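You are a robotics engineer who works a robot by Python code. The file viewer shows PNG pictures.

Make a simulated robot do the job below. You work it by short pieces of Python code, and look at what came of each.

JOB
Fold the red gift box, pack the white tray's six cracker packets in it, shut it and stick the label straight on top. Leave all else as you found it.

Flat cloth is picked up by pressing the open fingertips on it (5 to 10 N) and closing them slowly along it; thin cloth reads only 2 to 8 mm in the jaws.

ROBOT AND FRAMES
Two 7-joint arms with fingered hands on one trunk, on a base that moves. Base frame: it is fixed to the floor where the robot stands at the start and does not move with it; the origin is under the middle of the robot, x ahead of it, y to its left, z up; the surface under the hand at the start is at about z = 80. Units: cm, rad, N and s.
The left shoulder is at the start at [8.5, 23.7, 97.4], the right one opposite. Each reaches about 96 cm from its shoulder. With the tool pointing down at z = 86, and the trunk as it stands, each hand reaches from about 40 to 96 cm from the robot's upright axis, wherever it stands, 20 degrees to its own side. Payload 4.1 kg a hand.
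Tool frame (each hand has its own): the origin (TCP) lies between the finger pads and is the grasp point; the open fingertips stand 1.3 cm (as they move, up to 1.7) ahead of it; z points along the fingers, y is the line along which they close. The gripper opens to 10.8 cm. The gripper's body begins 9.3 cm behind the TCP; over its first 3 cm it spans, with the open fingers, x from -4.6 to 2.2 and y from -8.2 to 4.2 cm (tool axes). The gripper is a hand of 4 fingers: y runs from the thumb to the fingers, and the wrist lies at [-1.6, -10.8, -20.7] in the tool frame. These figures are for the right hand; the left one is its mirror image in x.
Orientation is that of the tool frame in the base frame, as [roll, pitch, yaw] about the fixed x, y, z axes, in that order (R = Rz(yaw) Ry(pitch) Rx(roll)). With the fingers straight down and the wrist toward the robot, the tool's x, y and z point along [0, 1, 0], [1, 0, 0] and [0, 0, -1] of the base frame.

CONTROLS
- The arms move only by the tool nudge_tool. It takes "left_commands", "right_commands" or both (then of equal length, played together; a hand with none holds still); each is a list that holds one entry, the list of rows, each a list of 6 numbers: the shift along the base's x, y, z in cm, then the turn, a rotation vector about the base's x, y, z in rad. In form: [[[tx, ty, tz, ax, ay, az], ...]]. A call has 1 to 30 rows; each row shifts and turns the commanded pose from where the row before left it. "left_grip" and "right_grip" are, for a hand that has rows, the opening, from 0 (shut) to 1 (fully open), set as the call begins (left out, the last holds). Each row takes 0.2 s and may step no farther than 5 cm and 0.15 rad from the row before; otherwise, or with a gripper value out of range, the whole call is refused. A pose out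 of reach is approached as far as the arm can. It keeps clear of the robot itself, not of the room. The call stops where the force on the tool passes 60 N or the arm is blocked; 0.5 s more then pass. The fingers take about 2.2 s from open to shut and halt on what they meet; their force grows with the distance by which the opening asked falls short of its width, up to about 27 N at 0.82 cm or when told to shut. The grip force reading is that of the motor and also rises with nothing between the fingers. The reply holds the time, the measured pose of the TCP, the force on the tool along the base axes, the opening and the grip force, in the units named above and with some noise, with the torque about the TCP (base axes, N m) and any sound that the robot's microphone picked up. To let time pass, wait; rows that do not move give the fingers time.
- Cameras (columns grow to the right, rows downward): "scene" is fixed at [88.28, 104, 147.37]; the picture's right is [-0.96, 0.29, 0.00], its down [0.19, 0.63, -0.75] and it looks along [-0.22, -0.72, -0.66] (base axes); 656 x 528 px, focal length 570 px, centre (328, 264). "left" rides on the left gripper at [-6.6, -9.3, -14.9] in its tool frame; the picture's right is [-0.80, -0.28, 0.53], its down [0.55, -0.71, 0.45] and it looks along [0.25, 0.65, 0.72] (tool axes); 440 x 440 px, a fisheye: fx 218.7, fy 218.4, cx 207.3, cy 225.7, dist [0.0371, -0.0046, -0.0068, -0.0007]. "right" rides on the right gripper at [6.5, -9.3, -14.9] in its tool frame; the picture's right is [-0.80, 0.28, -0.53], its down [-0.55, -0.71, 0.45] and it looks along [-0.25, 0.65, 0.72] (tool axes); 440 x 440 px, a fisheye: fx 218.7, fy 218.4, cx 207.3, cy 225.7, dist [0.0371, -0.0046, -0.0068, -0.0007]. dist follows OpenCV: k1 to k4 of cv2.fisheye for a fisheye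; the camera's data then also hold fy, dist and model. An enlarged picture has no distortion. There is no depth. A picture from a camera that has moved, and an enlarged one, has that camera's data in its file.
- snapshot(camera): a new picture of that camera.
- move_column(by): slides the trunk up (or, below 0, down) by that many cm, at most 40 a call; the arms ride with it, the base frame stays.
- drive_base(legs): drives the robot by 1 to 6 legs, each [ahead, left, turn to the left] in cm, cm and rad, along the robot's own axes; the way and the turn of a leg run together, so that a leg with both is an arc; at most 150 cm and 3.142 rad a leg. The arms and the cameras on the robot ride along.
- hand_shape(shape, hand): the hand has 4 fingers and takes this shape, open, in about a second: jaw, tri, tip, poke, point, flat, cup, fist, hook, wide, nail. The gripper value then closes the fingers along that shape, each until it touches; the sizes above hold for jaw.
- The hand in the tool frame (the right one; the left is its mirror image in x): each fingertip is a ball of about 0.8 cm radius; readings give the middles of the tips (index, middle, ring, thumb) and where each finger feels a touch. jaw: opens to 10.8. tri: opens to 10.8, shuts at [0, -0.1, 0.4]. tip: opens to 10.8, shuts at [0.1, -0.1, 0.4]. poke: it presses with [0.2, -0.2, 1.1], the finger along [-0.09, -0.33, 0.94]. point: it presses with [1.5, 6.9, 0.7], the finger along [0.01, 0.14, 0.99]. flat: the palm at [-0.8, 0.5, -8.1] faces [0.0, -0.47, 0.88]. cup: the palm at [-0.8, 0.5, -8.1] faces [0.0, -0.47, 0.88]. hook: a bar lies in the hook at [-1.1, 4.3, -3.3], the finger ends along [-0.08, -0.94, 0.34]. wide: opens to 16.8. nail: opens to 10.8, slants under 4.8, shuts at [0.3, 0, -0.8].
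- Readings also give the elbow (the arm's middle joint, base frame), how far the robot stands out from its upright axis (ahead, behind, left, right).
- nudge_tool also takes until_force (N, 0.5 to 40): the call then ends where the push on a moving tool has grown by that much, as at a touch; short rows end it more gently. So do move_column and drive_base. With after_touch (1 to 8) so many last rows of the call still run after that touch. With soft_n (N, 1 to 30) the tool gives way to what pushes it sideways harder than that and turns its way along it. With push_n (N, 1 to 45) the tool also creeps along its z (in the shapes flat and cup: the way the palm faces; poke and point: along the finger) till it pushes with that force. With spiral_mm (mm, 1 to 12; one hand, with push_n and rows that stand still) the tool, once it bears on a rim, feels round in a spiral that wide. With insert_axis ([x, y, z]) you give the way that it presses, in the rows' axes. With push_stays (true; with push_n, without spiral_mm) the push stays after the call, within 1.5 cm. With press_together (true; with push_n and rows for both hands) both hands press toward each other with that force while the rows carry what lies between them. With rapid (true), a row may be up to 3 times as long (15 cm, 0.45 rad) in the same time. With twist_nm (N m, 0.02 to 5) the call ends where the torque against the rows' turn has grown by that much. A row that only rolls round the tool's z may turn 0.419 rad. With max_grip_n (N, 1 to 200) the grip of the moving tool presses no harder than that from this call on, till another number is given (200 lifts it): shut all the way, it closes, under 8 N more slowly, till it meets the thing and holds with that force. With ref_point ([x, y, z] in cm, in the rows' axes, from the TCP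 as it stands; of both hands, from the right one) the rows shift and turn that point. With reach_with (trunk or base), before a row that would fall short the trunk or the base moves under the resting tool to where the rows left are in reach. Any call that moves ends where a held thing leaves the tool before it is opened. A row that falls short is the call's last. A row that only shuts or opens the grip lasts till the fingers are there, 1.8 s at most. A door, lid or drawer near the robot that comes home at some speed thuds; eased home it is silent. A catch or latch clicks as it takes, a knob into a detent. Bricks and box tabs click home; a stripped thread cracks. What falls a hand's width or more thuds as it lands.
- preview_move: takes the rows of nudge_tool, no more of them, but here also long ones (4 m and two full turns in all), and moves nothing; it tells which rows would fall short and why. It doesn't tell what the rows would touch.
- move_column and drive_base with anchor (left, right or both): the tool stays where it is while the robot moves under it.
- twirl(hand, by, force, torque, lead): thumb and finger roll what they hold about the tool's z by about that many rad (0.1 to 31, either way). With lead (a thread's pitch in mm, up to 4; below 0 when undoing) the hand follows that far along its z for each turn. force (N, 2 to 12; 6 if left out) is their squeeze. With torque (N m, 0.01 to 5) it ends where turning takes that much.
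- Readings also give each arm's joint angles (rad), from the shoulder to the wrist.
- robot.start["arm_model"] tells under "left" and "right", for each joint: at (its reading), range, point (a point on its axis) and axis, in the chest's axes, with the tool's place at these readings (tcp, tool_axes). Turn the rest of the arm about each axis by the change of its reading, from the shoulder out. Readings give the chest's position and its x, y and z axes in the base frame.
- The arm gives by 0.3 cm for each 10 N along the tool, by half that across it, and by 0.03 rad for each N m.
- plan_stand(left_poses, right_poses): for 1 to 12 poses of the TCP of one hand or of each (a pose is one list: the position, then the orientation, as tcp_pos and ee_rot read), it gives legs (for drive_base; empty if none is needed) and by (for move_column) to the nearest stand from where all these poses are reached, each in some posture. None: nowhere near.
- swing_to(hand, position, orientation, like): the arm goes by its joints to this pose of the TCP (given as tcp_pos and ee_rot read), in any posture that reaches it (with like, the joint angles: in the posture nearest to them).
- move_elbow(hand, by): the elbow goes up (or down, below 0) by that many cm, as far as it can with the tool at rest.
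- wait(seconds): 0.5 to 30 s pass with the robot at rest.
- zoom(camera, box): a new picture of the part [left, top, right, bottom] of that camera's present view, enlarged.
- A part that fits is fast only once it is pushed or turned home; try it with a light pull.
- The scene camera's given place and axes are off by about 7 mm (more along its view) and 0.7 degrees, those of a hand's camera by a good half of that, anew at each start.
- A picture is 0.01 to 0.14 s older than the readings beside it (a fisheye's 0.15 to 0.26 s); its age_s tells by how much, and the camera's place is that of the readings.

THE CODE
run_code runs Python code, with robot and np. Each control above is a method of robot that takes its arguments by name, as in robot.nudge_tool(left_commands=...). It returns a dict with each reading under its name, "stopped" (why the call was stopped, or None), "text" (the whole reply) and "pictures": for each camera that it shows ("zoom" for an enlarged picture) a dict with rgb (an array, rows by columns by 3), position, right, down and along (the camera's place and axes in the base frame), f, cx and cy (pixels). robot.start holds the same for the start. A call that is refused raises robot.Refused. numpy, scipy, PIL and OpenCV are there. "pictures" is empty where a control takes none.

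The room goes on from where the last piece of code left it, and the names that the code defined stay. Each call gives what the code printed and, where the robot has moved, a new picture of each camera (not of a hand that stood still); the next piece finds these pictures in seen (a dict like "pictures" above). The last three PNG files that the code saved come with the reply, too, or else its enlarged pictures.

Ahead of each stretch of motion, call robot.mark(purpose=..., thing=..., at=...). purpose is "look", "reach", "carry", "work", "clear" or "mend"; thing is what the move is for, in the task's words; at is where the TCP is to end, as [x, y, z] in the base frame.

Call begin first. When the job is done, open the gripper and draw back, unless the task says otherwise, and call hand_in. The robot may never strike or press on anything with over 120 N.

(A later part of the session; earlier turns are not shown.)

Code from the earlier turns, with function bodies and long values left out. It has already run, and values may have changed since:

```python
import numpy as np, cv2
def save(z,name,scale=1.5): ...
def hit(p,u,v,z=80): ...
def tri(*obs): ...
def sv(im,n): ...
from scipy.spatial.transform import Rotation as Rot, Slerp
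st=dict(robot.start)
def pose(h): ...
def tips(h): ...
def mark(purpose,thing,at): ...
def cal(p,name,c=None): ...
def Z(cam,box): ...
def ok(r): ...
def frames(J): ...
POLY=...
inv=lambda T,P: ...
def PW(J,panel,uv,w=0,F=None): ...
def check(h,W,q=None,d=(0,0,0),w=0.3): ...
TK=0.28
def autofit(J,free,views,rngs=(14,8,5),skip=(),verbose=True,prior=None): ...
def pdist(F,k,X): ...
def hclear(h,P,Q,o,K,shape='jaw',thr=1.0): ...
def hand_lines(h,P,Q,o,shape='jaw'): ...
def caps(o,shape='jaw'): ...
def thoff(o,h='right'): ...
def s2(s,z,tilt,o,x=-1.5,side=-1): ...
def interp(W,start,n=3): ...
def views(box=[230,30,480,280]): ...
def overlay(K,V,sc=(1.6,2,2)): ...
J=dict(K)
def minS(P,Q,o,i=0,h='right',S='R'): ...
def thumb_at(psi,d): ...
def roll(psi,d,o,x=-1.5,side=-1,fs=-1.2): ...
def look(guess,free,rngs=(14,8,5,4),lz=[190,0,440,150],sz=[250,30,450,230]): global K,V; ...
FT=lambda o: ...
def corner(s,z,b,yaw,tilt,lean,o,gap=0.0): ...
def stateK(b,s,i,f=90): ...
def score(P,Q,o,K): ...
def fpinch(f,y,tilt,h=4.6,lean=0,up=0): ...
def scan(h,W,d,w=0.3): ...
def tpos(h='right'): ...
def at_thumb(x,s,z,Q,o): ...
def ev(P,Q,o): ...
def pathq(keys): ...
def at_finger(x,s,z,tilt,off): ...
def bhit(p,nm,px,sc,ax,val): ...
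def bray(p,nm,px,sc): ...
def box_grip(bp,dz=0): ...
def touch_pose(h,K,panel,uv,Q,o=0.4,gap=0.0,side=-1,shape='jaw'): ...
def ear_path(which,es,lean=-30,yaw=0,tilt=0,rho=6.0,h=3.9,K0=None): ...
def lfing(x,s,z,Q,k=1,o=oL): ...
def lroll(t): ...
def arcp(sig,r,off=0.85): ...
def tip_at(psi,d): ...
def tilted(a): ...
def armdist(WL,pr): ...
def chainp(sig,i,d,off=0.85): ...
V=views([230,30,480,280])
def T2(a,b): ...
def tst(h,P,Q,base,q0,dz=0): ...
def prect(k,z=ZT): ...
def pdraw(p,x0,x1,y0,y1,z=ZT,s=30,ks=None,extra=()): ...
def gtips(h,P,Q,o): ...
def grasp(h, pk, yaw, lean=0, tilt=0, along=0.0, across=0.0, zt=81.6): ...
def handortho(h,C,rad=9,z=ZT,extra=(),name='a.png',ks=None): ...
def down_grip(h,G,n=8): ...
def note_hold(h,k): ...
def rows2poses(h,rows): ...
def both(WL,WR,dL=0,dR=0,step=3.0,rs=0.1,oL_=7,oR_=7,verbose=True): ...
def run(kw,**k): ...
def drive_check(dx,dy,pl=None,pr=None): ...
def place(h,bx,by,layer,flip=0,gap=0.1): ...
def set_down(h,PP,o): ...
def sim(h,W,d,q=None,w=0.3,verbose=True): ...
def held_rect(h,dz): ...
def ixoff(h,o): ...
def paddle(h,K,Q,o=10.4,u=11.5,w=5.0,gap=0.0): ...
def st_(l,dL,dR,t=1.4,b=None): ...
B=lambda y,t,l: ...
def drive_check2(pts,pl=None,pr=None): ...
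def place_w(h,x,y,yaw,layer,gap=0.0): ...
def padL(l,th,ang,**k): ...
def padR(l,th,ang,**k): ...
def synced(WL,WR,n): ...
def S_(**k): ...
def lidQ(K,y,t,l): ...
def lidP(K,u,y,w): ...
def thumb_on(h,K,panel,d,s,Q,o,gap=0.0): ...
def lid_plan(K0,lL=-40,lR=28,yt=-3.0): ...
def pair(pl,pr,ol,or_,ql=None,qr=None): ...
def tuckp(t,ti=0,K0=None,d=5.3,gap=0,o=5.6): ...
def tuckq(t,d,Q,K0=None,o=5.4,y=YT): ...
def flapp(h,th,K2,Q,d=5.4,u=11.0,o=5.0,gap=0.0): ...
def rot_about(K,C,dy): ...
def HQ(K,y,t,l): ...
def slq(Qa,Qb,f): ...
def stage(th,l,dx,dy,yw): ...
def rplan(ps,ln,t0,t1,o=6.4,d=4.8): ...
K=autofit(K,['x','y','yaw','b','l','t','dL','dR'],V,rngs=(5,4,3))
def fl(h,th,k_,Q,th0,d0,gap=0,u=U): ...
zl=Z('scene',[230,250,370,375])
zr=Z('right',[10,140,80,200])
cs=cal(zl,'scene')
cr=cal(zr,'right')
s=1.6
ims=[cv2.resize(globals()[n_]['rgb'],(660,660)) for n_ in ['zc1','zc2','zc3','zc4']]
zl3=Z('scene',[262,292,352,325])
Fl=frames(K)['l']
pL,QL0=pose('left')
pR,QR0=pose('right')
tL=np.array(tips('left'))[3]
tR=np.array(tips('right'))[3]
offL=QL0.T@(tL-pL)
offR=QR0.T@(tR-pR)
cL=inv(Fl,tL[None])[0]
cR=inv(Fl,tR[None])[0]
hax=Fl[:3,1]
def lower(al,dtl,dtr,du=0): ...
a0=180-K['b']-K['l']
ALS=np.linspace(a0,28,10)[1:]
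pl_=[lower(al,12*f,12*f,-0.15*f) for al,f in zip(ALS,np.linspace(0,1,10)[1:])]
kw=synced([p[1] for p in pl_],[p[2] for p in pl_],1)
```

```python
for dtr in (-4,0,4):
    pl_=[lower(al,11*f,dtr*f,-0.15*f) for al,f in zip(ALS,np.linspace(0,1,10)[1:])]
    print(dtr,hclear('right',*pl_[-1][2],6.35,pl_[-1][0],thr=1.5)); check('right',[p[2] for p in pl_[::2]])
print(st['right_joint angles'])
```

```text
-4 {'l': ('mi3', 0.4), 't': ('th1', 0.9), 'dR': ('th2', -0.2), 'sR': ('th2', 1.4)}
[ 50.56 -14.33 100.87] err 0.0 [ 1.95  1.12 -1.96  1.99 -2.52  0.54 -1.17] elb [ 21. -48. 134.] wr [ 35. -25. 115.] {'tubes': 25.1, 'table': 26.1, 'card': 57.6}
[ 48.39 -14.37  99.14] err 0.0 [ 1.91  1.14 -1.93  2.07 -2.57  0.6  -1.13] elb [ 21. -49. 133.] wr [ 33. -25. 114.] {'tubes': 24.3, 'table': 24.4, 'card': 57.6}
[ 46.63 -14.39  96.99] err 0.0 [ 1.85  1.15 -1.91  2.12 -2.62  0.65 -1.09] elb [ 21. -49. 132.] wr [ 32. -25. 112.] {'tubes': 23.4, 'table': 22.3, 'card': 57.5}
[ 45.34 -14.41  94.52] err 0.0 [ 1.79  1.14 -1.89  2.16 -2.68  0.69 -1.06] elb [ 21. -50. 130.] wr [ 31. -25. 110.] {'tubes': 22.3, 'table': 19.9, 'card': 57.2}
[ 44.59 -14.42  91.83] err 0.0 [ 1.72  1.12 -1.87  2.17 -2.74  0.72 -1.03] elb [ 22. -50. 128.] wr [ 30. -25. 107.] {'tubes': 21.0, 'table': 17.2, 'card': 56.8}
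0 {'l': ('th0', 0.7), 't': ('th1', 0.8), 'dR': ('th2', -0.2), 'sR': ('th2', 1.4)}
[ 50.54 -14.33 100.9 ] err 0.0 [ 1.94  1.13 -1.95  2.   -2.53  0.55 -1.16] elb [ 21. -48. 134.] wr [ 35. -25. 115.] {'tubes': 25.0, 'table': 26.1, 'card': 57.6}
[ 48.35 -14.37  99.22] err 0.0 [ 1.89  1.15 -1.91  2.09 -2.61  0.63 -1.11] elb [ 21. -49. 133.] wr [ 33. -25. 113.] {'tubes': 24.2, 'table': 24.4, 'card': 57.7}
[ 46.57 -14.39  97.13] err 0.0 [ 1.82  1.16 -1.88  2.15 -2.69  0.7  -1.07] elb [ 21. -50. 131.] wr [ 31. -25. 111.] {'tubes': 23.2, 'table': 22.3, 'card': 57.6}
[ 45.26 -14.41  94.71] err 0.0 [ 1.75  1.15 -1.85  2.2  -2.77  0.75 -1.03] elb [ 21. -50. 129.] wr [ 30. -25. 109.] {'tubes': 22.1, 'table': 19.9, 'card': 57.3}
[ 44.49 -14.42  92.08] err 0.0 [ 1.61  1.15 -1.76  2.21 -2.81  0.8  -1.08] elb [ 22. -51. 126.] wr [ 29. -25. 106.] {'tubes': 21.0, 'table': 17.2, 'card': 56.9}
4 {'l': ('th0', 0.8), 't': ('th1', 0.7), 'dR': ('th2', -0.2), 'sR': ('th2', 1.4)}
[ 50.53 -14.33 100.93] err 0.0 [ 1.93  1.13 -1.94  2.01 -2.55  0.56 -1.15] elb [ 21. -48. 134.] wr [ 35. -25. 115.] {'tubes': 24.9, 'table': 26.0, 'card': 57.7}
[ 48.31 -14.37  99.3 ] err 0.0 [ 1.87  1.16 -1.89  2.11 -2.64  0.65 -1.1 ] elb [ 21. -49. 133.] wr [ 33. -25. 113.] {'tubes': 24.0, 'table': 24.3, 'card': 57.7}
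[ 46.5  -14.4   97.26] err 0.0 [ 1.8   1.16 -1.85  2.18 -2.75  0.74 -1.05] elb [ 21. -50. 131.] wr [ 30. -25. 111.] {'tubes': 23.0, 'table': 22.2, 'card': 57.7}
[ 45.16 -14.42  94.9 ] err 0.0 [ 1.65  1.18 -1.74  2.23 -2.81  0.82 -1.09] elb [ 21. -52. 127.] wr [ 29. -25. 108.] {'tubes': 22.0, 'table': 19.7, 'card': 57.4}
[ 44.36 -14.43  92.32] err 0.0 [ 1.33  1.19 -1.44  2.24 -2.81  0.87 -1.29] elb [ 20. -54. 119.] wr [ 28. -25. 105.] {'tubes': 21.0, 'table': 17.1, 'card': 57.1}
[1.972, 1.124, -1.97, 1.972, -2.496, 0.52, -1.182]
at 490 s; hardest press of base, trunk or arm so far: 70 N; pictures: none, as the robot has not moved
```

```python
pl_=[lower(al,11*f,-3*f,-0.15*f) for al,f in zip(ALS,np.linspace(0,1,10)[1:])]
kw=synced([p[1] for p in pl_],[p[2] for p in pl_],1)
kw={k:[v[0]+[[0.]*6]*2] for k,v in kw.items()}
mark('work','lid of the red gift box',pl_[-1][2][0])
r=ok(run(kw))
look(dict(pl_[-1][0]),['x','y','yaw','l','t'],lz=[150,170,420,440])
print('alpha',180-K['b']-K['l'])
print(inv(frames(K)['l'],np.array(tips('left'))))
print(inv(frames(K)['l'],np.array(tips('right'))))
```

```text
t 492.8 stopped: None
  left p [43.82, 7.9, 92.04] rot [2.75, 0.498, 1.022] F [1.1, 1.4, -0.4] T [0.03, -0.03, -0.09] open 5.74 ff 1.3
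  right p [44.35, -14.34, 92.12] rot [2.823, -0.337, 1.787] F [2.7, -2.4, 5.0] T [-0.04, -0.22, 0.04] open 4.92 ff 2.6
  | left_mean force: [0.27, 1.54, 0.49]
  | left_touch: [-, [0.85, 3.03, 0.75], -, [-0.22, -3.3, 0.65]]
  | right_mean force: [2.19, -1.07, 5.01]
  | right_touch: [[0.84, 2.7, 0.62], [-0.68, 3.31, 1.34], -, [0.47, -2.72, 0.39]]
  | left joints allow a turn about the tool's z of: [6.283, -2.094]
  | right joints allow a turn about the tool's z of: [6.283, -2.618]
  | hardest press of base, trunk or arm so far: 70 N
  | stops so far: 1
x=45.31(0.1) y=-2.44(0.0) yaw=2.06(0.3) l=64.49(0.4) t=102.83(20.0) n [17, 24, 2, 21] med 0.65
alpha 24.91064018945822
[[24.59  8.24 -2.22]
 [23.48  9.5  -1.74]
 [22.4  11.21 -1.53]
 [28.56 11.86  2.9 ]]
[[ 24.43 -10.63  -1.92]
 [ 23.8  -12.29  -1.65]
 [ 23.92 -14.19  -1.08]
 [ 28.67 -12.16   2.15]]
at 493 s; hardest press of base, trunk or arm so far: 70 N; pictures: scene, right, left, a.png, b.png, c.png
```

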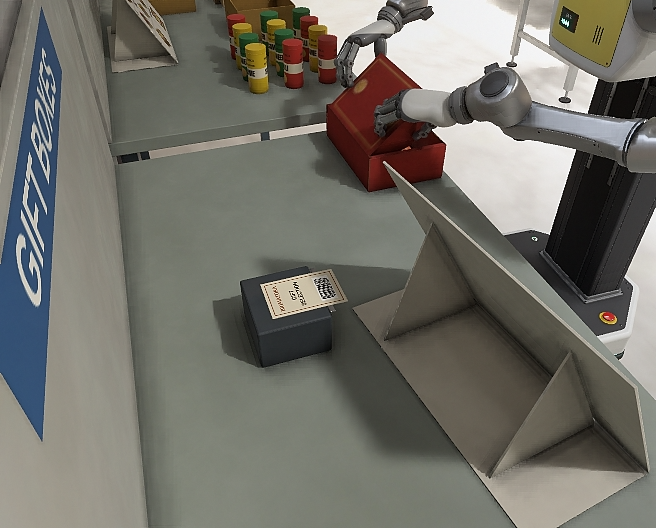

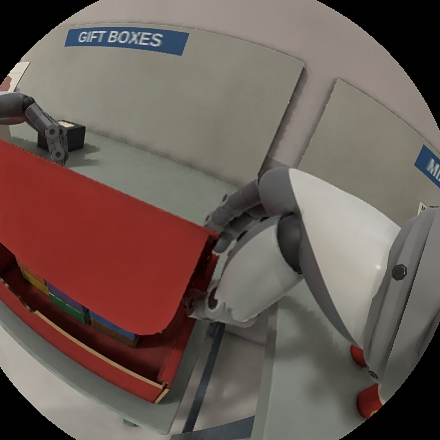

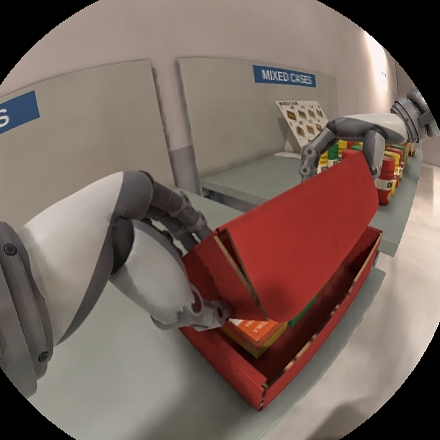

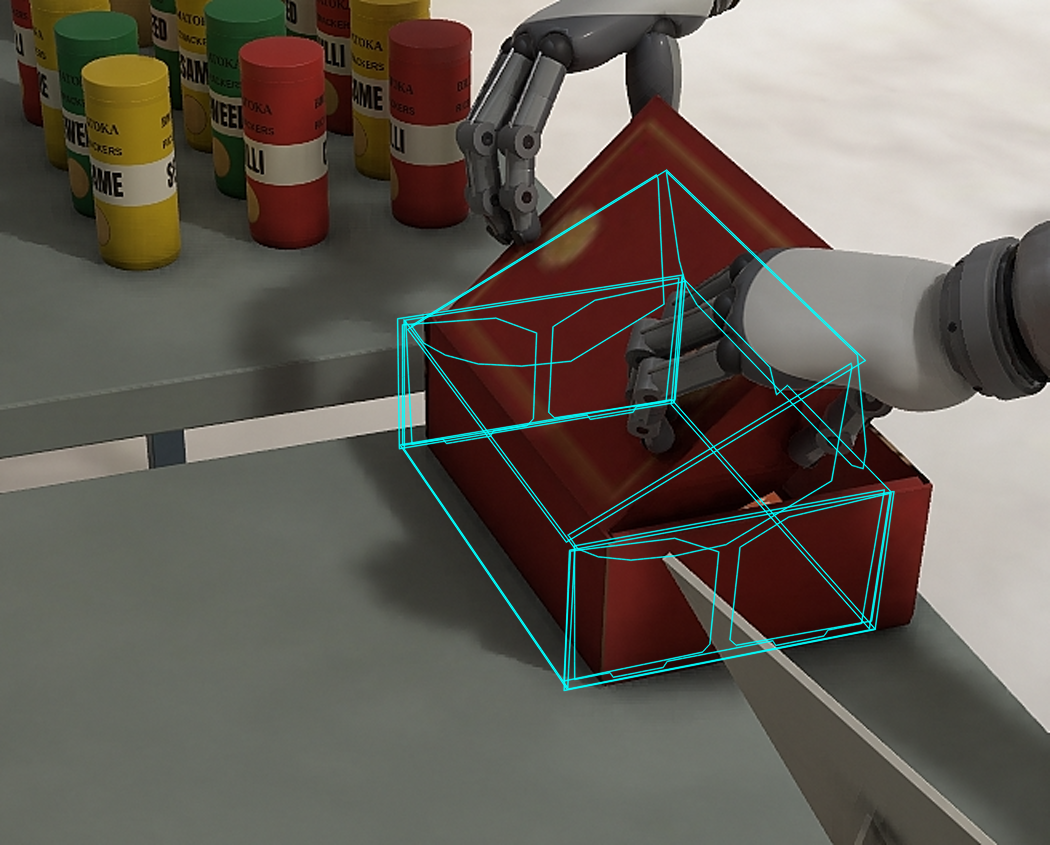

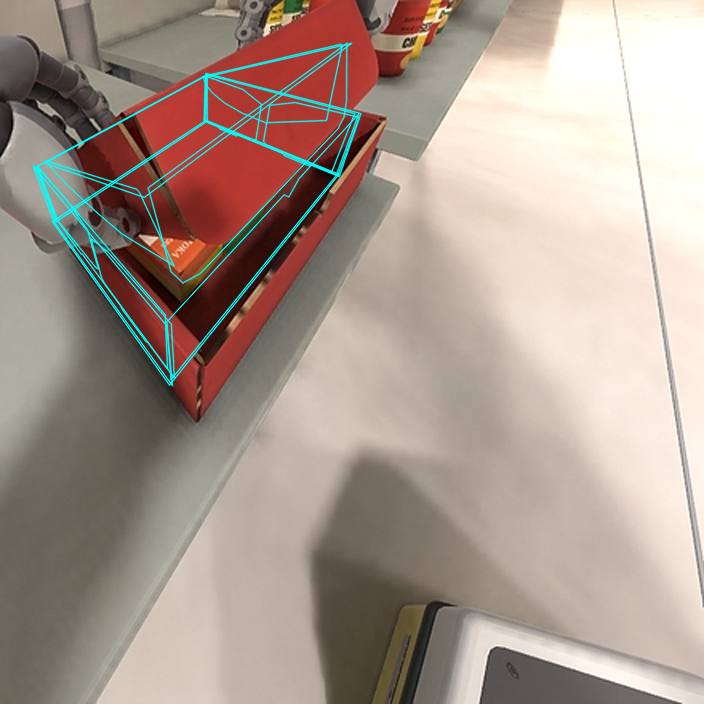

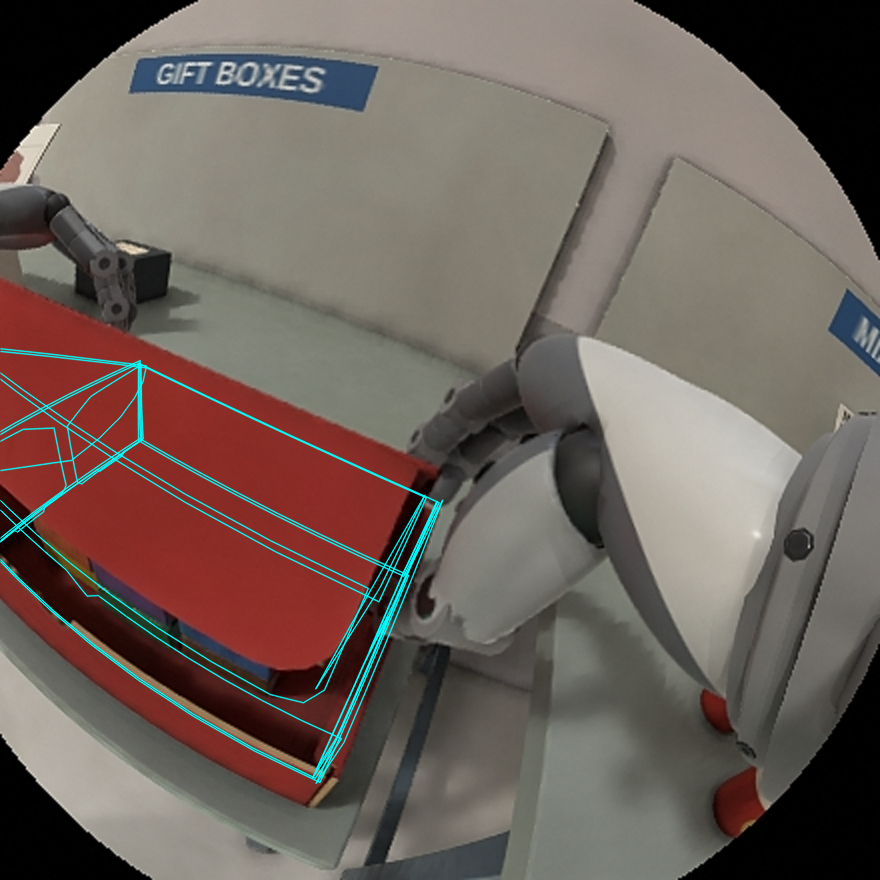

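```python
K=dict(J); K.update(x=43.3,y=-2.3,yaw=-0.5,l=50,dL=105,dR=97)
K=autofit(K,['x','y','yaw','l'],V,rngs=(16,10,6,4))
K=autofit(K,['x','y','yaw','l','b','t','dL','dR','pitch','roll','z'],V,rngs=(5,4,3))
overlay(K,[V[0],V[3],V[2]],(1.6,1.6,2))
print('alpha',180-K['b']-K['l'])
print(inv(frames(K)['l'],np.array(tips('left'))))
print(inv(frames(K)['l'],np.array(tips('right'))))
```

```text
x=43.47(0.0) y=-2.51(0.0) yaw=2.96(0.1) l=47.28(0.1) n [79, 79, 52, 77] med 0.71
x=43.55(0.0) y=-2.50(0.0) yaw=2.90(0.1) l=46.76(0.4) b=91.48(0.4) t=103.15(0.7) dL=99.41(13.0) dR=86.77(17.6) pitch=-0.07(0.2) roll=-0.05(0.1) z=80.36(0.0) n [71, 32, 27, 35] med 0.19
alpha 41.76481799533381
[[23.26  8.16 -0.99]
 [22.05  9.42 -0.87]
 [20.94 11.11 -0.99]
 [25.55 11.87  5.02]]
[[ 23.2  -10.7   -0.53]
 [ 22.54 -12.37  -0.43]
 [ 22.5  -14.27   0.17]
 [ 26.1  -12.15   4.61]]
at 493 s; hardest press of base, trunk or arm so far: 70 N; pictures: a.png, b.png, c.png
```

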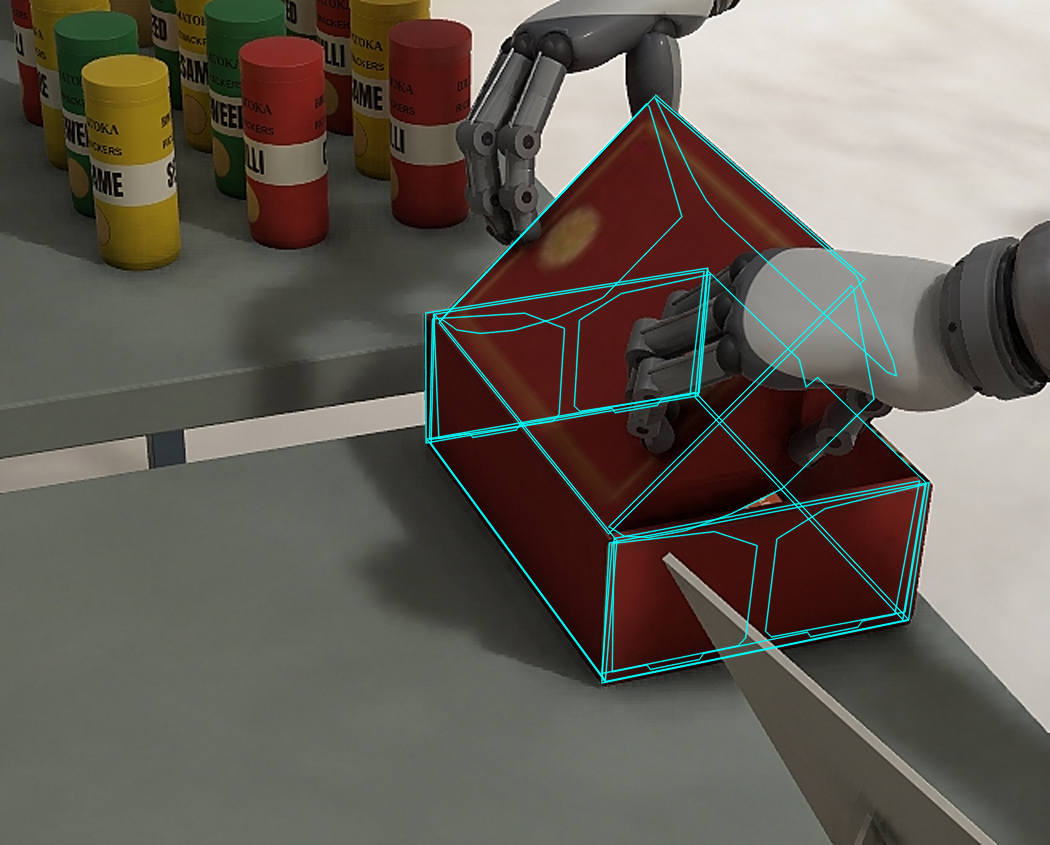

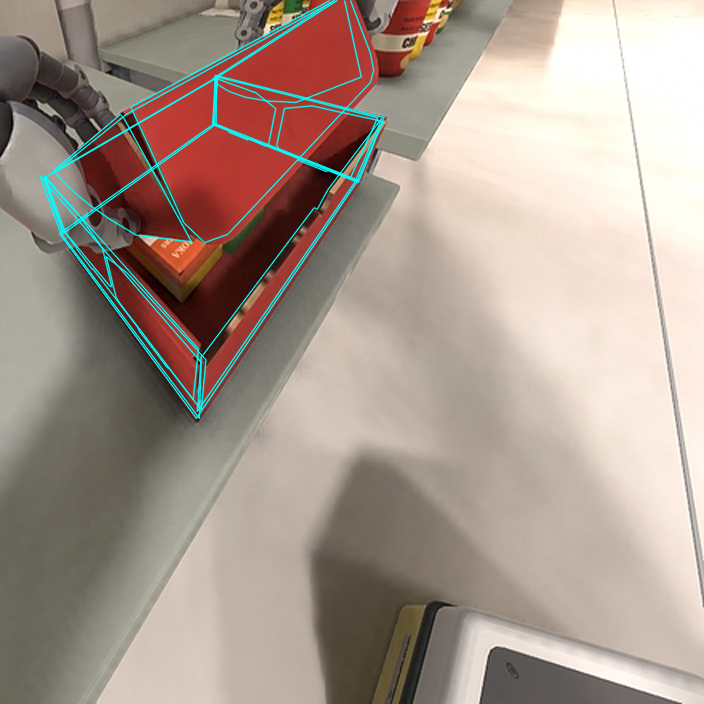

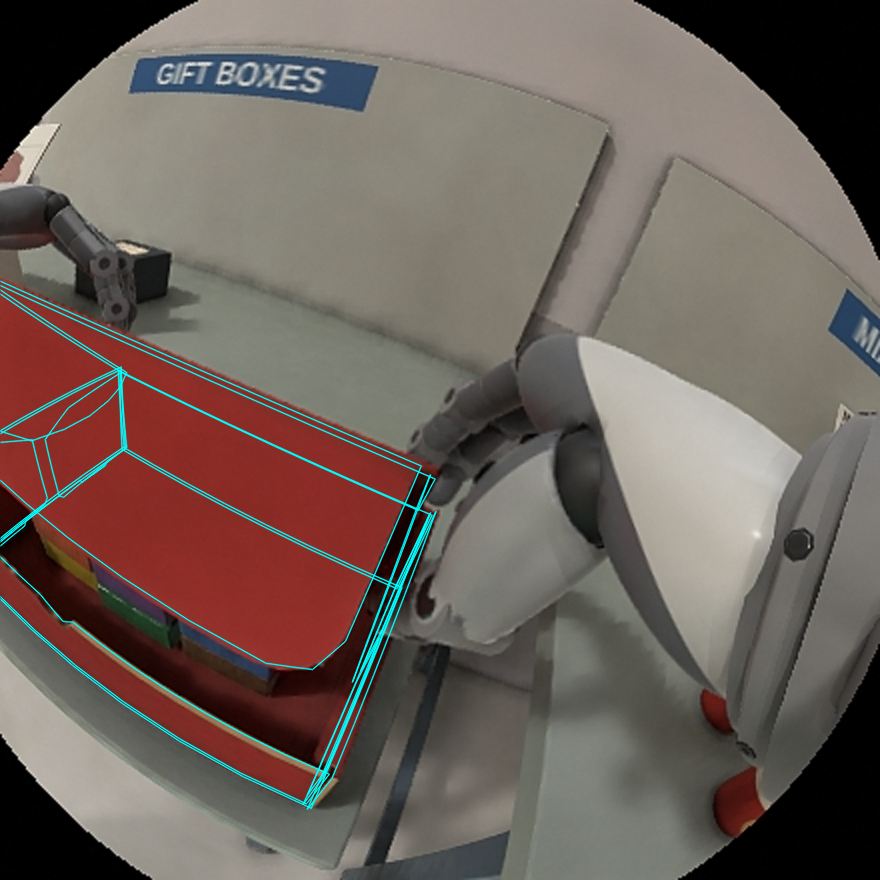

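```python
def br_(z,g=0.55): return (255*(z['rgb']/255.)**g).astype(np.uint8)
z1=Z('right',[130,210,270,400]); sv(cv2.resize(br_(z1),None,fx=2,fy=2),'a.png')
z2=Z('left',[160,220,300,380]); sv(cv2.resize(br_(z2),None,fx=2,fy=2),'b.png')
z3=Z('scene',[350,110,450,190]); sv(cv2.resize(br_(z3),None,fx=1.6,fy=1.6),'c.png')
```

```text
at 493 s; hardest press of base, trunk or arm so far: 70 N; pictures: a.png, b.png, c.png
```

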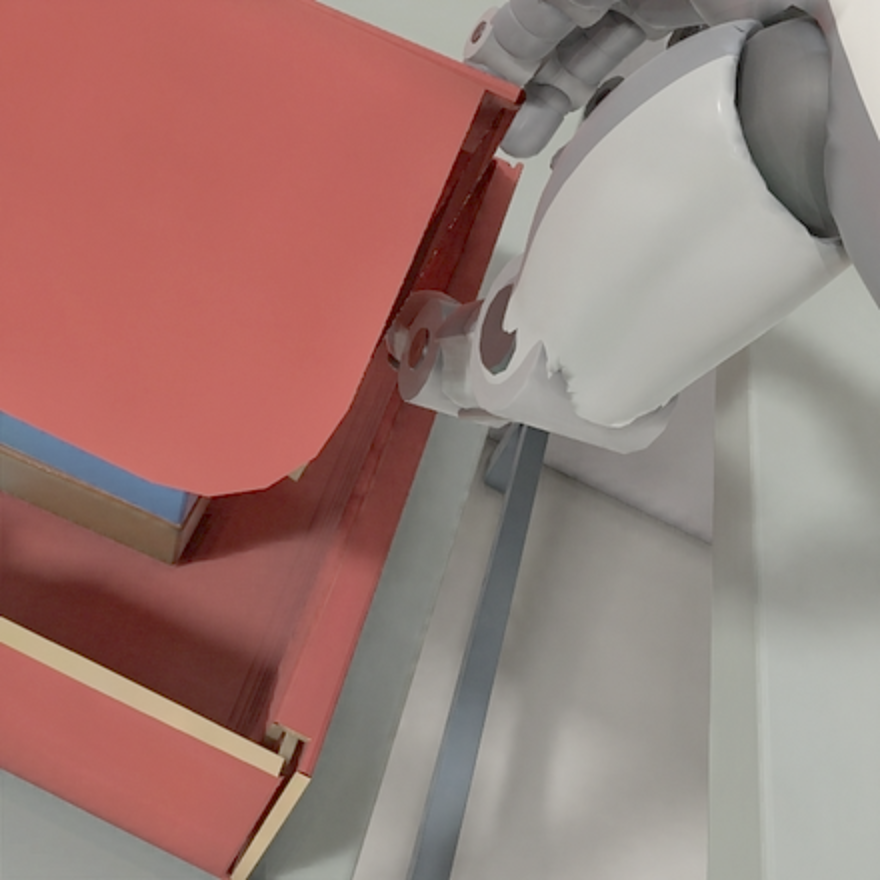

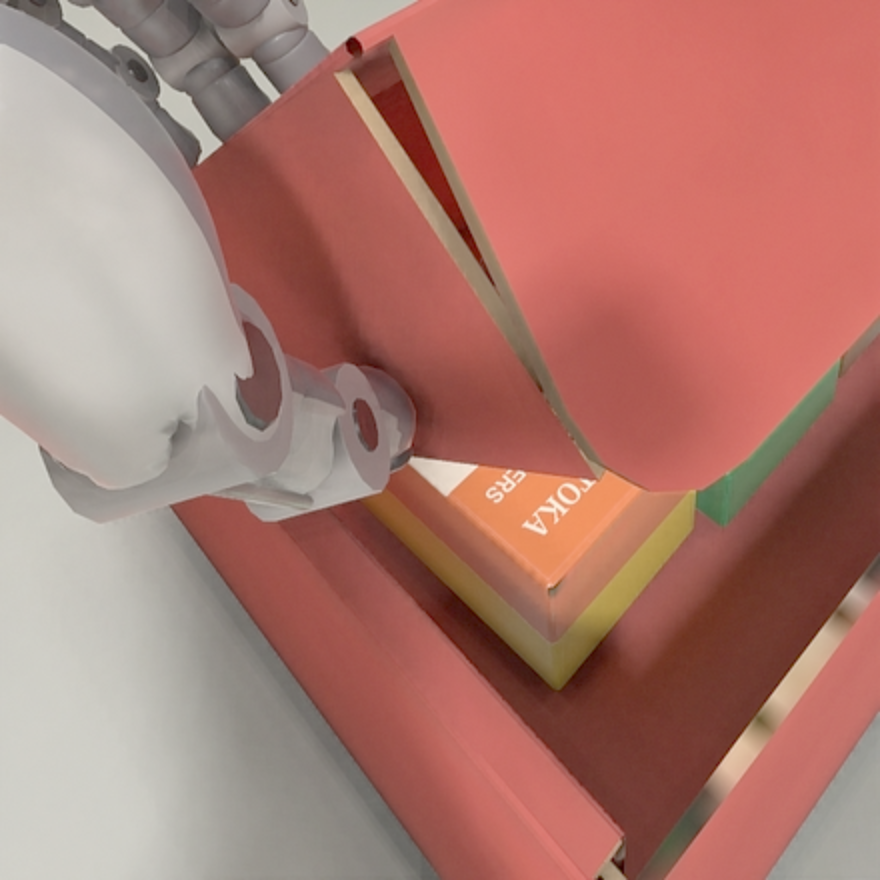

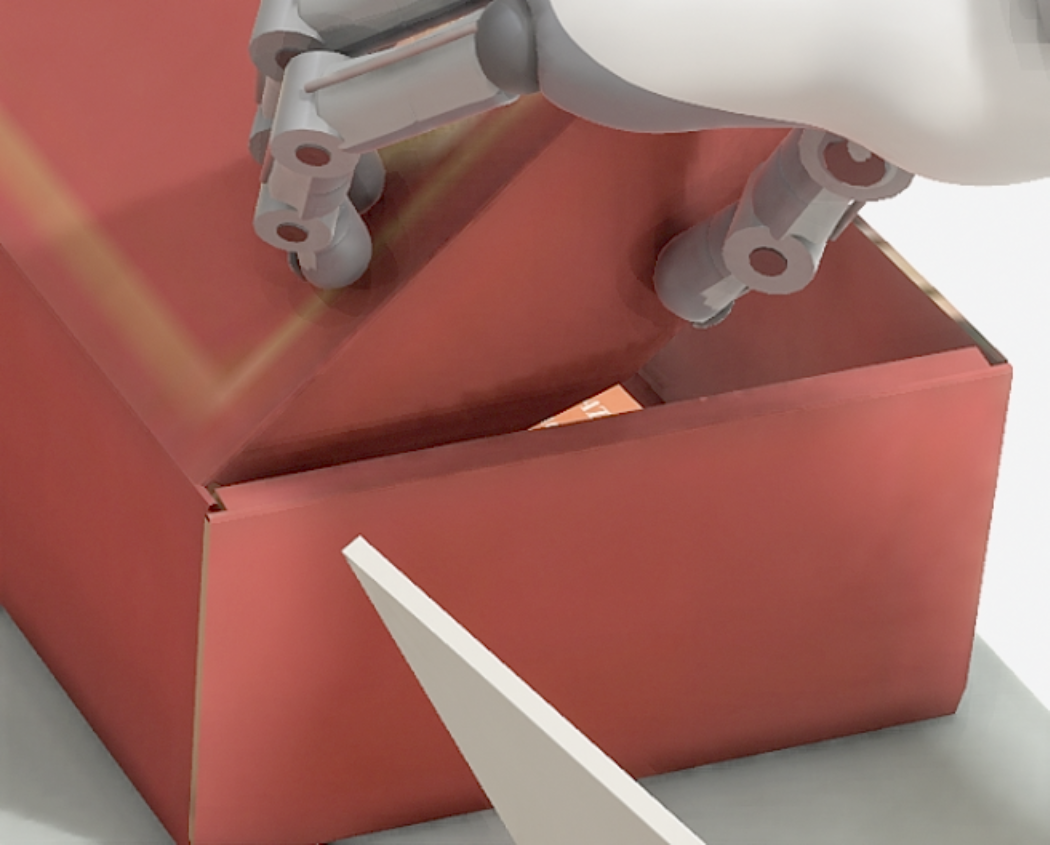

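```python
K.update(dL=102,dR=95,roll=0,pitch=0,z=80.3); J.update(K); BP=np.array([J['x'],J['y'],J['yaw']])
def alK(al,**k): 
    k_=dict(J); k_['l']=180-al-J['b']; k_.update(k); return k_
Ka=alK(47,dL=92,dR=90)
pL,QL0=pose('left'); pR,QR0=pose('right'); hax=frames(K)['l'][:3,1]
mi=np.array(tips('left'))[1]; Rr=Rot.from_rotvec(hax*np.radians(8)).as_matrix()
WLh=[(mi+Rr@(pL-mi)+np.array([0.1,0.6,-0.8]),Rr@QL0)]
QC=HQ(K,8,15,10); o=6.4; MI=FT(o)[1]
def fin(k_,u,y,w,Q): return (lidP(k_,u,y,w)-Q@MI,Q)
WRh=[(pR+np.array([0.2,-1.6,1.6]),QR0),fin(Ka,10.5,-15.0,-2.8,slq(QR0,QC,0.15)),fin(Ka,13.3,-13.5,-3.3,slq(QR0,QC,0.35)),fin(Ka,13.3,-8,-3.3,slq(QR0,QC,0.7)),fin(Ka,12.8,-3,-2.4,QC),fin(Ka,12.5,-2,-1.4,QC)]
kw=both(WLh,WRh,step=2.4,rs=0.05,oL_=6.4,oR_=6.4)
for (P,Q) in rows2poses('right',kw['right_commands'][0]): print(P.round(1),hclear('right',P,Q,o,Ka,thr=1.5),hclear('right',P,Q,o,alK(53,dL=92,dR=90),thr=0.5))
print(hclear('left',*WLh[0],5.0,alK(44,dL=92),thr=1.5))
check('right',WRh+[fin(alK(al),12.5,-2,-1.0,QC) for al in (27,12,0)])
print(robot.preview_move(**kw)['text'][:80])
```

```text
9 rows; min armdist,cardL,cardR,tableL,tableR,tubes,-err [ 9.3 21.3 42.9 13.6 19.1 21.  -0. ] [8 5 8 0 0 0 2]
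[ 44.5 -16.   93.8] {'l': ('ix3', 0.7), 'dR': ('ix3', 0.9)} {'l': ('ix3', -0.1), 'dR': ('ix3', 0.1)}
[ 43.7 -16.6  95.8] {} {}
[ 42.7 -16.5  97.8] {} {}
[ 41.6 -15.4  99.4] {'t': ('th2', 1.4)} {}
[ 41.5 -13.   99.4] {'t': ('th2', 0.5)} {'t': ('th2', 0.4)}
[ 41.3 -10.7  99.4] {'t': ('th2', 0.6)} {'t': ('th2', 0.5)}
[41.1 -8.4 99. ] {'t': ('th2', 0.5)} {'l': ('ix3', 0.4), 't': ('th2', 0.4)}
[40.8 -6.2 98.6] {'l': ('ix3', 1.4), 't': ('th2', 0.4)} {'l': ('ix3', -0.0), 't': ('th2', 0.2)}
[40.2 -4.3 97.5] {'l': ('ix3', 0.2), 't': ('th2', 0.3)} {'l': ('ix3', -0.8), 't': ('th2', -0.0)}
{'l': ('ix3', -0.8), 'dL': ('ri3', -0.7)}
[ 44.55 -15.94  93.72] err 0.0 [ 1.75  1.19 -1.87  2.19 -2.71  0.7  -1.08] elb [ 20. -51. 129.] wr [ 30. -26. 109.] {'tubes': 21.0, 'table': 19.1, 'card': 58.6}
[ 43.21 -16.93  96.99] err 0.0 [ 1.87  1.25 -1.92  2.23 -2.6   0.68 -1.16] elb [ 18. -52. 132.] wr [ 28. -27. 112.] {'tubes': 23.1, 'table': 22.5, 'card': 60.2}
[ 41.6  -15.56  99.36] err 0.0 [ 1.97  1.23 -1.93  2.27 -2.49  0.73 -1.2 ] elb [ 18. -51. 134.] wr [ 27. -25. 115.] {'tubes': 26.4, 'table': 25.1, 'card': 59.5}
[ 41.32 -10.17  99.35] err 0.0 [ 2.    1.05 -1.89  2.24 -2.41  0.86 -1.18] elb [ 22. -45. 136.] wr [ 27. -18. 116.] {'tubes': 31.7, 'table': 25.3, 'card': 53.9}
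[40.75 -5.29 98.38] err 0.0 [ 2.02  0.87 -1.85  2.19 -2.36  0.97 -1.15] elb [ 25. -39. 136.] wr [ 26. -13. 115.] {'tubes': 36.0, 'table': 24.6, 'card': 48.7}
[40.17 -4.32 97.48] err 0.0 [ 2.    0.83 -1.84  2.2  -2.38  1.01 -1.12] elb [ 26. -37. 136.] wr [ 26. -12. 114.] {'tubes': 36.5, 'table': 23.7, 'card': 47.8}
[37.05 -4.48 93.94] err 0.0 [ 1.92  0.78 -1.83  2.29 -2.49  1.14 -1.01] elb [ 28. -37. 133.] wr [ 23. -12. 111.] {'tubes': 34.3, 'table': 20.1, 'card': 47.9}
[35.76 -4.55 90.95] err 0.0 [ 1.85  0.74 -1.84  2.32 -2.57  1.21 -0.95] elb [ 29. -36. 130.] wr [ 21. -12. 108.] {'tubes': 31.9, 'table': 17.1, 'card': 47.6}
[35.31 -4.57 88.39] err 0.0 [ 1.8   0.7  -1.85  2.32 -2.64  1.25 -0.93] elb [ 30. -35. 128.] wr [ 21. -12. 105.] {'tubes': 29.8, 'table': 14.6, 'card': 47.1}
every row is in reach
left fingertips at the last pose, as now bent (base frame)
at 493 s; hardest press of base, trunk or arm so far: 70 N; pictures: scene
```

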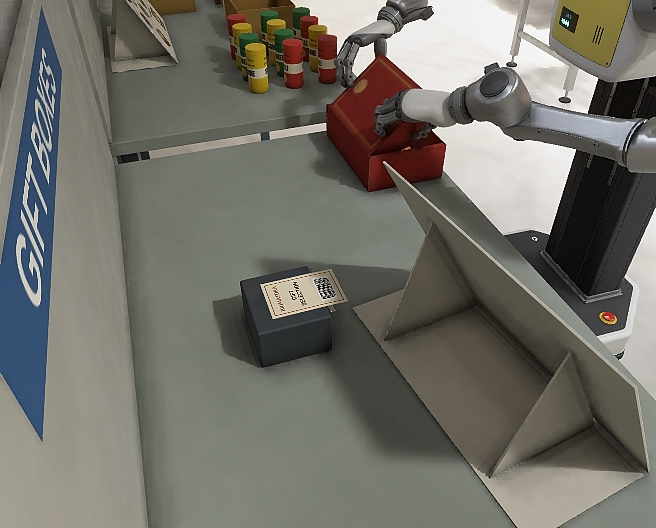

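```python
o=8.3; MI=FT(o)[1]
WRh=[(pR+np.array([0.2,-1.7,1.6]),QR0),fin(Ka,10.0,-15.2,-3.0,slq(QR0,QC,0.15)),fin(Ka,13.0,-13.5,-3.6,slq(QR0,QC,0.35)),fin(Ka,13.3,-8,-3.8,slq(QR0,QC,0.7)),fin(Ka,13.0,-3,-3.0,QC),fin(Ka,12.7,-2,-1.6,QC)]
kw=both(WLh,WRh,step=2.4,rs=0.05,oL_=6.4,oR_=o)
for (P,Q) in rows2poses('right',kw['right_commands'][0]): print(P.round(1),hclear('right',P,Q,o,Ka,thr=1.5))
mark('reach','lid of the red gift box',WRh[-1][0])
r=ok(run(kw,right_grip=o/10.8))
look(dict(Ka),['x','y','yaw','l'],lz=[150,170,420,440])
print('alpha',180-K['b']-K['l'])
print(inv(frames(K)['l'],np.array(tips('left'))))
print(inv(frames(K)['l'],np.array(tips('right'))))
```

```text
9 rows; min armdist,cardL,cardR,tableL,tableR,tubes,-err [ 9.4 21.3 43.  13.6 19.1 21.  -0. ] [8 5 8 0 0 0 2]
[ 44.5 -16.   93.7] {'dR': ('th2', 1.2)}
[ 43.3 -16.9  95.6] {}
[ 42.2 -16.6  97.5] {}
[ 41.1 -15.5  99.1] {}
[ 41.  -13.1  99.3] {'t': ('th2', 1.5)}
[ 40.8 -10.7  99.4] {}
[40.5 -8.4 99.1] {}
[40.2 -6.1 98.8] {}
[39.3 -4.5 97.5] {'l': ('ix3', 0.4)}
t 495.9 stopped: None
  left p [43.91, 8.35, 92.04] rot [2.883, 0.575, 1.084] F [1.8, -0.7, 4.2] T [-0.04, -0.19, -0.07] open 6.1 ff 0.2
  right p [39.36, -4.5, 97.34] rot [2.885, -0.139, 1.797] F [0.3, 0.8, 0.3] T [0.02, -0.02, -0.04] open 8.46 ff 0.1
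  | left_touch: [-, [1.16, 3.77, 1.22], [2.77, 3.33, 0.35], [-0.22, -3.52, 0.68]]
  | left joints allow a turn about the tool's z of: [6.283, -2.094]
  | right joints allow a turn about the tool's z of: [5.061, -2.967]
  | hardest press of base, trunk or arm so far: 70 N
  | stops so far: 1
x=43.38(0.0) y=-2.51(0.0) yaw=2.49(0.1) l=44.37(0.1) n [78, 49, 70, 36] med 0.58
alpha 44.15598076093563
[[22.74  8.63 -0.76]
 [21.33  9.71 -0.82]
 [20.43 11.4  -0.78]
 [25.68 12.32  5.15]]
[[28.95 -0.2  -2.23]
 [28.64 -1.92 -2.27]
 [28.42 -3.75 -2.54]
 [33.75 -3.17  6.03]]
at 496 s; hardest press of base, trunk or arm so far: 70 N; pictures: scene, right, left, a.png, b.png, c.png
```

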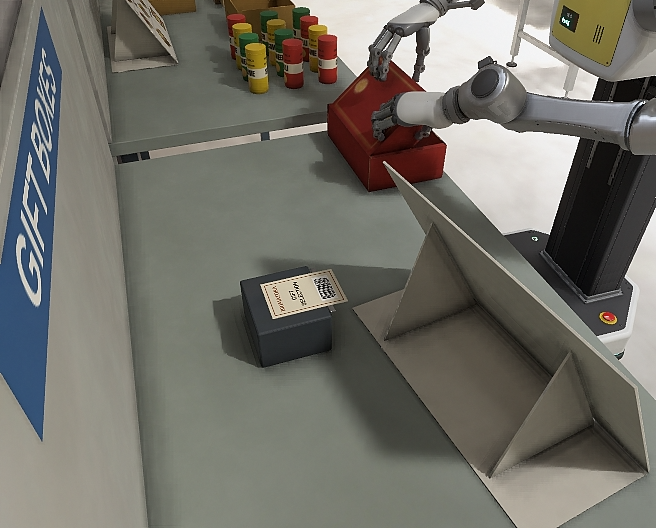

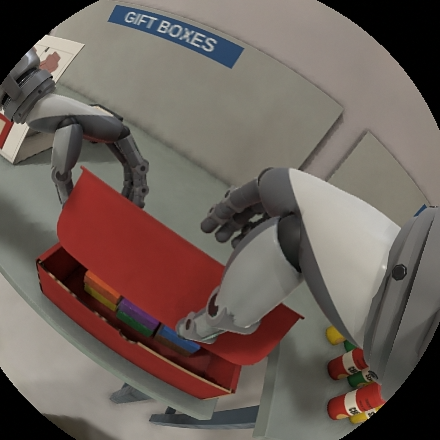

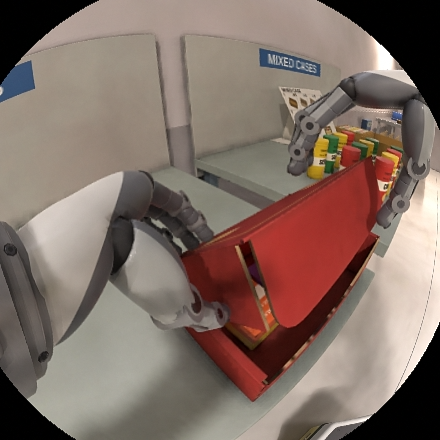

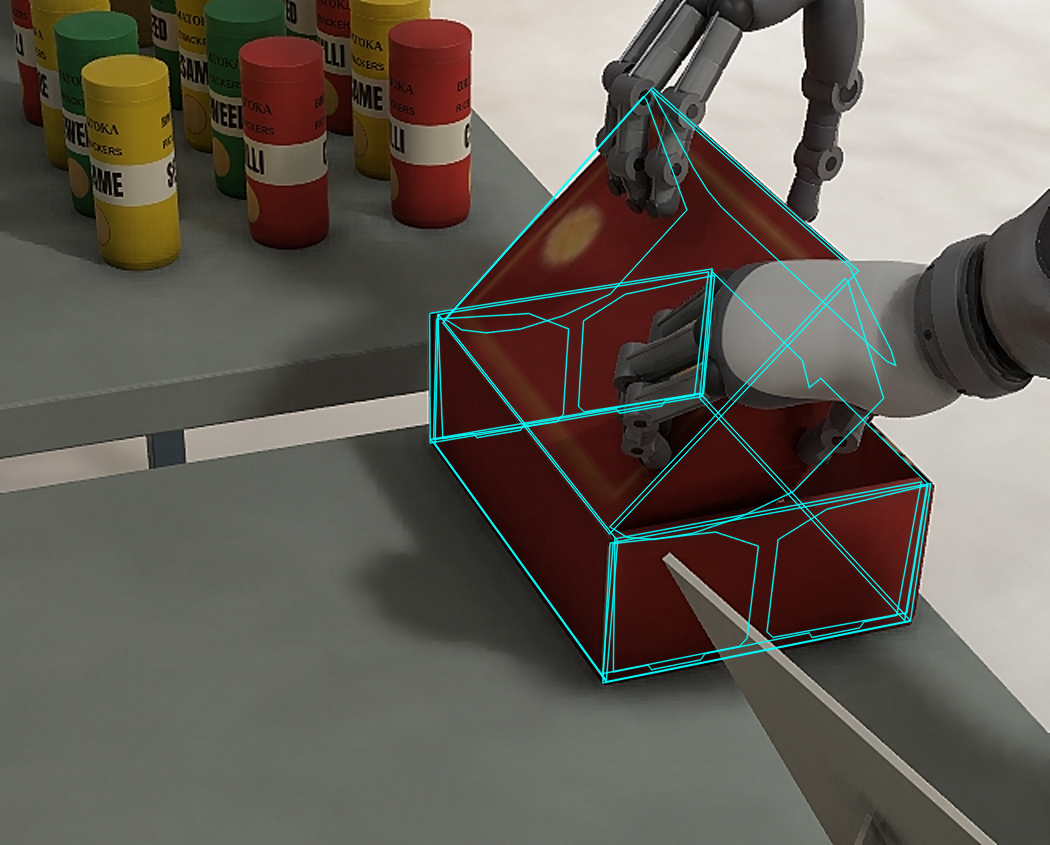

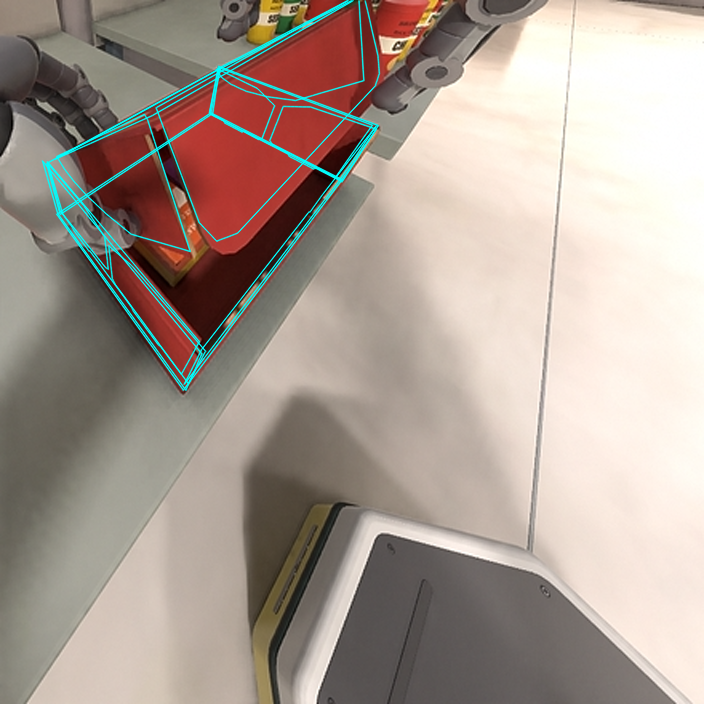

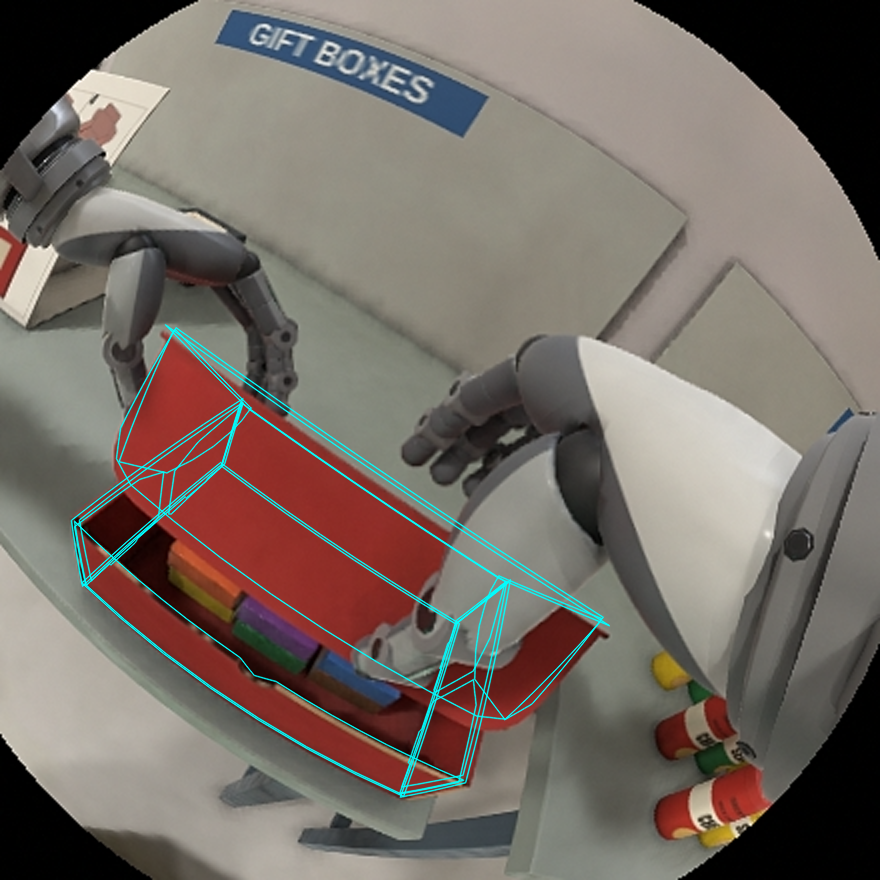

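```python
K=autofit(K,['x','y','yaw','l','b','t'],V,rngs=(8,5,4,3)); J.update(K); print('alpha',180-K['b']-K['l'])
WR_=[fin(alK(43),12.4,-2,-1.0,QC),fin(alK(38),12.3,-2,-0.75,QC),fin(alK(33),12.2,-2,-0.7,QC),fin(alK(28.5),12.1,-2,-0.7,QC)]
pL,QL0=pose('left')
WL_=[(pL,QL0),(pL+np.array([0,0.3,0.2]),QL0),(pL+np.array([0,1.6,1.0]),QL0),(pL+np.array([0,3.0,2.2]),QL0)]
kw=synced(WL_,WR_,1); kw={k:[v[0]+[[0.]*6]*2] for k,v in kw.items()}
mark('work','lid of the red gift box',WR_[-1][0])
r=ok(run(kw))
look(alK(29,dL=90,dR=90),['x','y','yaw','l','b','t'],lz=[150,170,420,440])
print('alpha',180-K['b']-K['l'])
print(inv(frames(K)['l'],np.array(tips('right'))))
z2=Z('left',[220,250,340,390]); sv(cv2.resize(br_(z2),None,fx=2,fy=2),'b.png')
```

```text
x=43.39(0.0) y=-2.51(0.0) yaw=2.36(0.1) l=45.13(0.3) b=92.31(0.3) t=104.78(1.3) n [66, 24, 49, 21] med 0.28
alpha 42.561144787342556
t 497.4 stopped: None
  left p [43.87, 11.43, 93.96] rot [2.891, 0.578, 1.091] F [-0.2, 0.0, -0.1] T [-0.01, -0.01, 0.01] open 6.42 ff 0.0
  right p [36.23, -4.61, 93.82] rot [2.878, -0.125, 1.809] F [1.2, 0.6, 2.5] T [0.0, -0.1, -0.01] open 8.57 ff 0.1
  | left_mean force: [-0.53, -0.26, 0.18]
  | right_mean force: [0.85, 0.81, 2.5]
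  | right_touch: [[0.74, 4.52, 0.88], [-1.07, 4.49, 0.92], -, -]
  | left joints allow a turn about the tool's z of: [6.283, -3.142]
  | right joints allow a turn about the tool's z of: [5.061, -2.967]
  | hardest press of base, trunk or arm so far: 70 N
  | stops so far: 1
x=43.34(0.0) y=-2.52(0.0) yaw=2.71(0.1) l=59.84(0.3) b=91.13(0.2) t=99.92(0.4) n [83, 108, 99, 105] med 0.56
alpha 29.028060753240837
[[28.96 -0.16 -0.79]
 [28.58 -1.92 -0.71]
 [28.44 -3.64 -1.09]
 [35.76 -3.16  5.86]]
at 497 s; hardest press of base, trunk or arm so far: 70 N; pictures: scene, right, left, a.png, c.png, b.png
```

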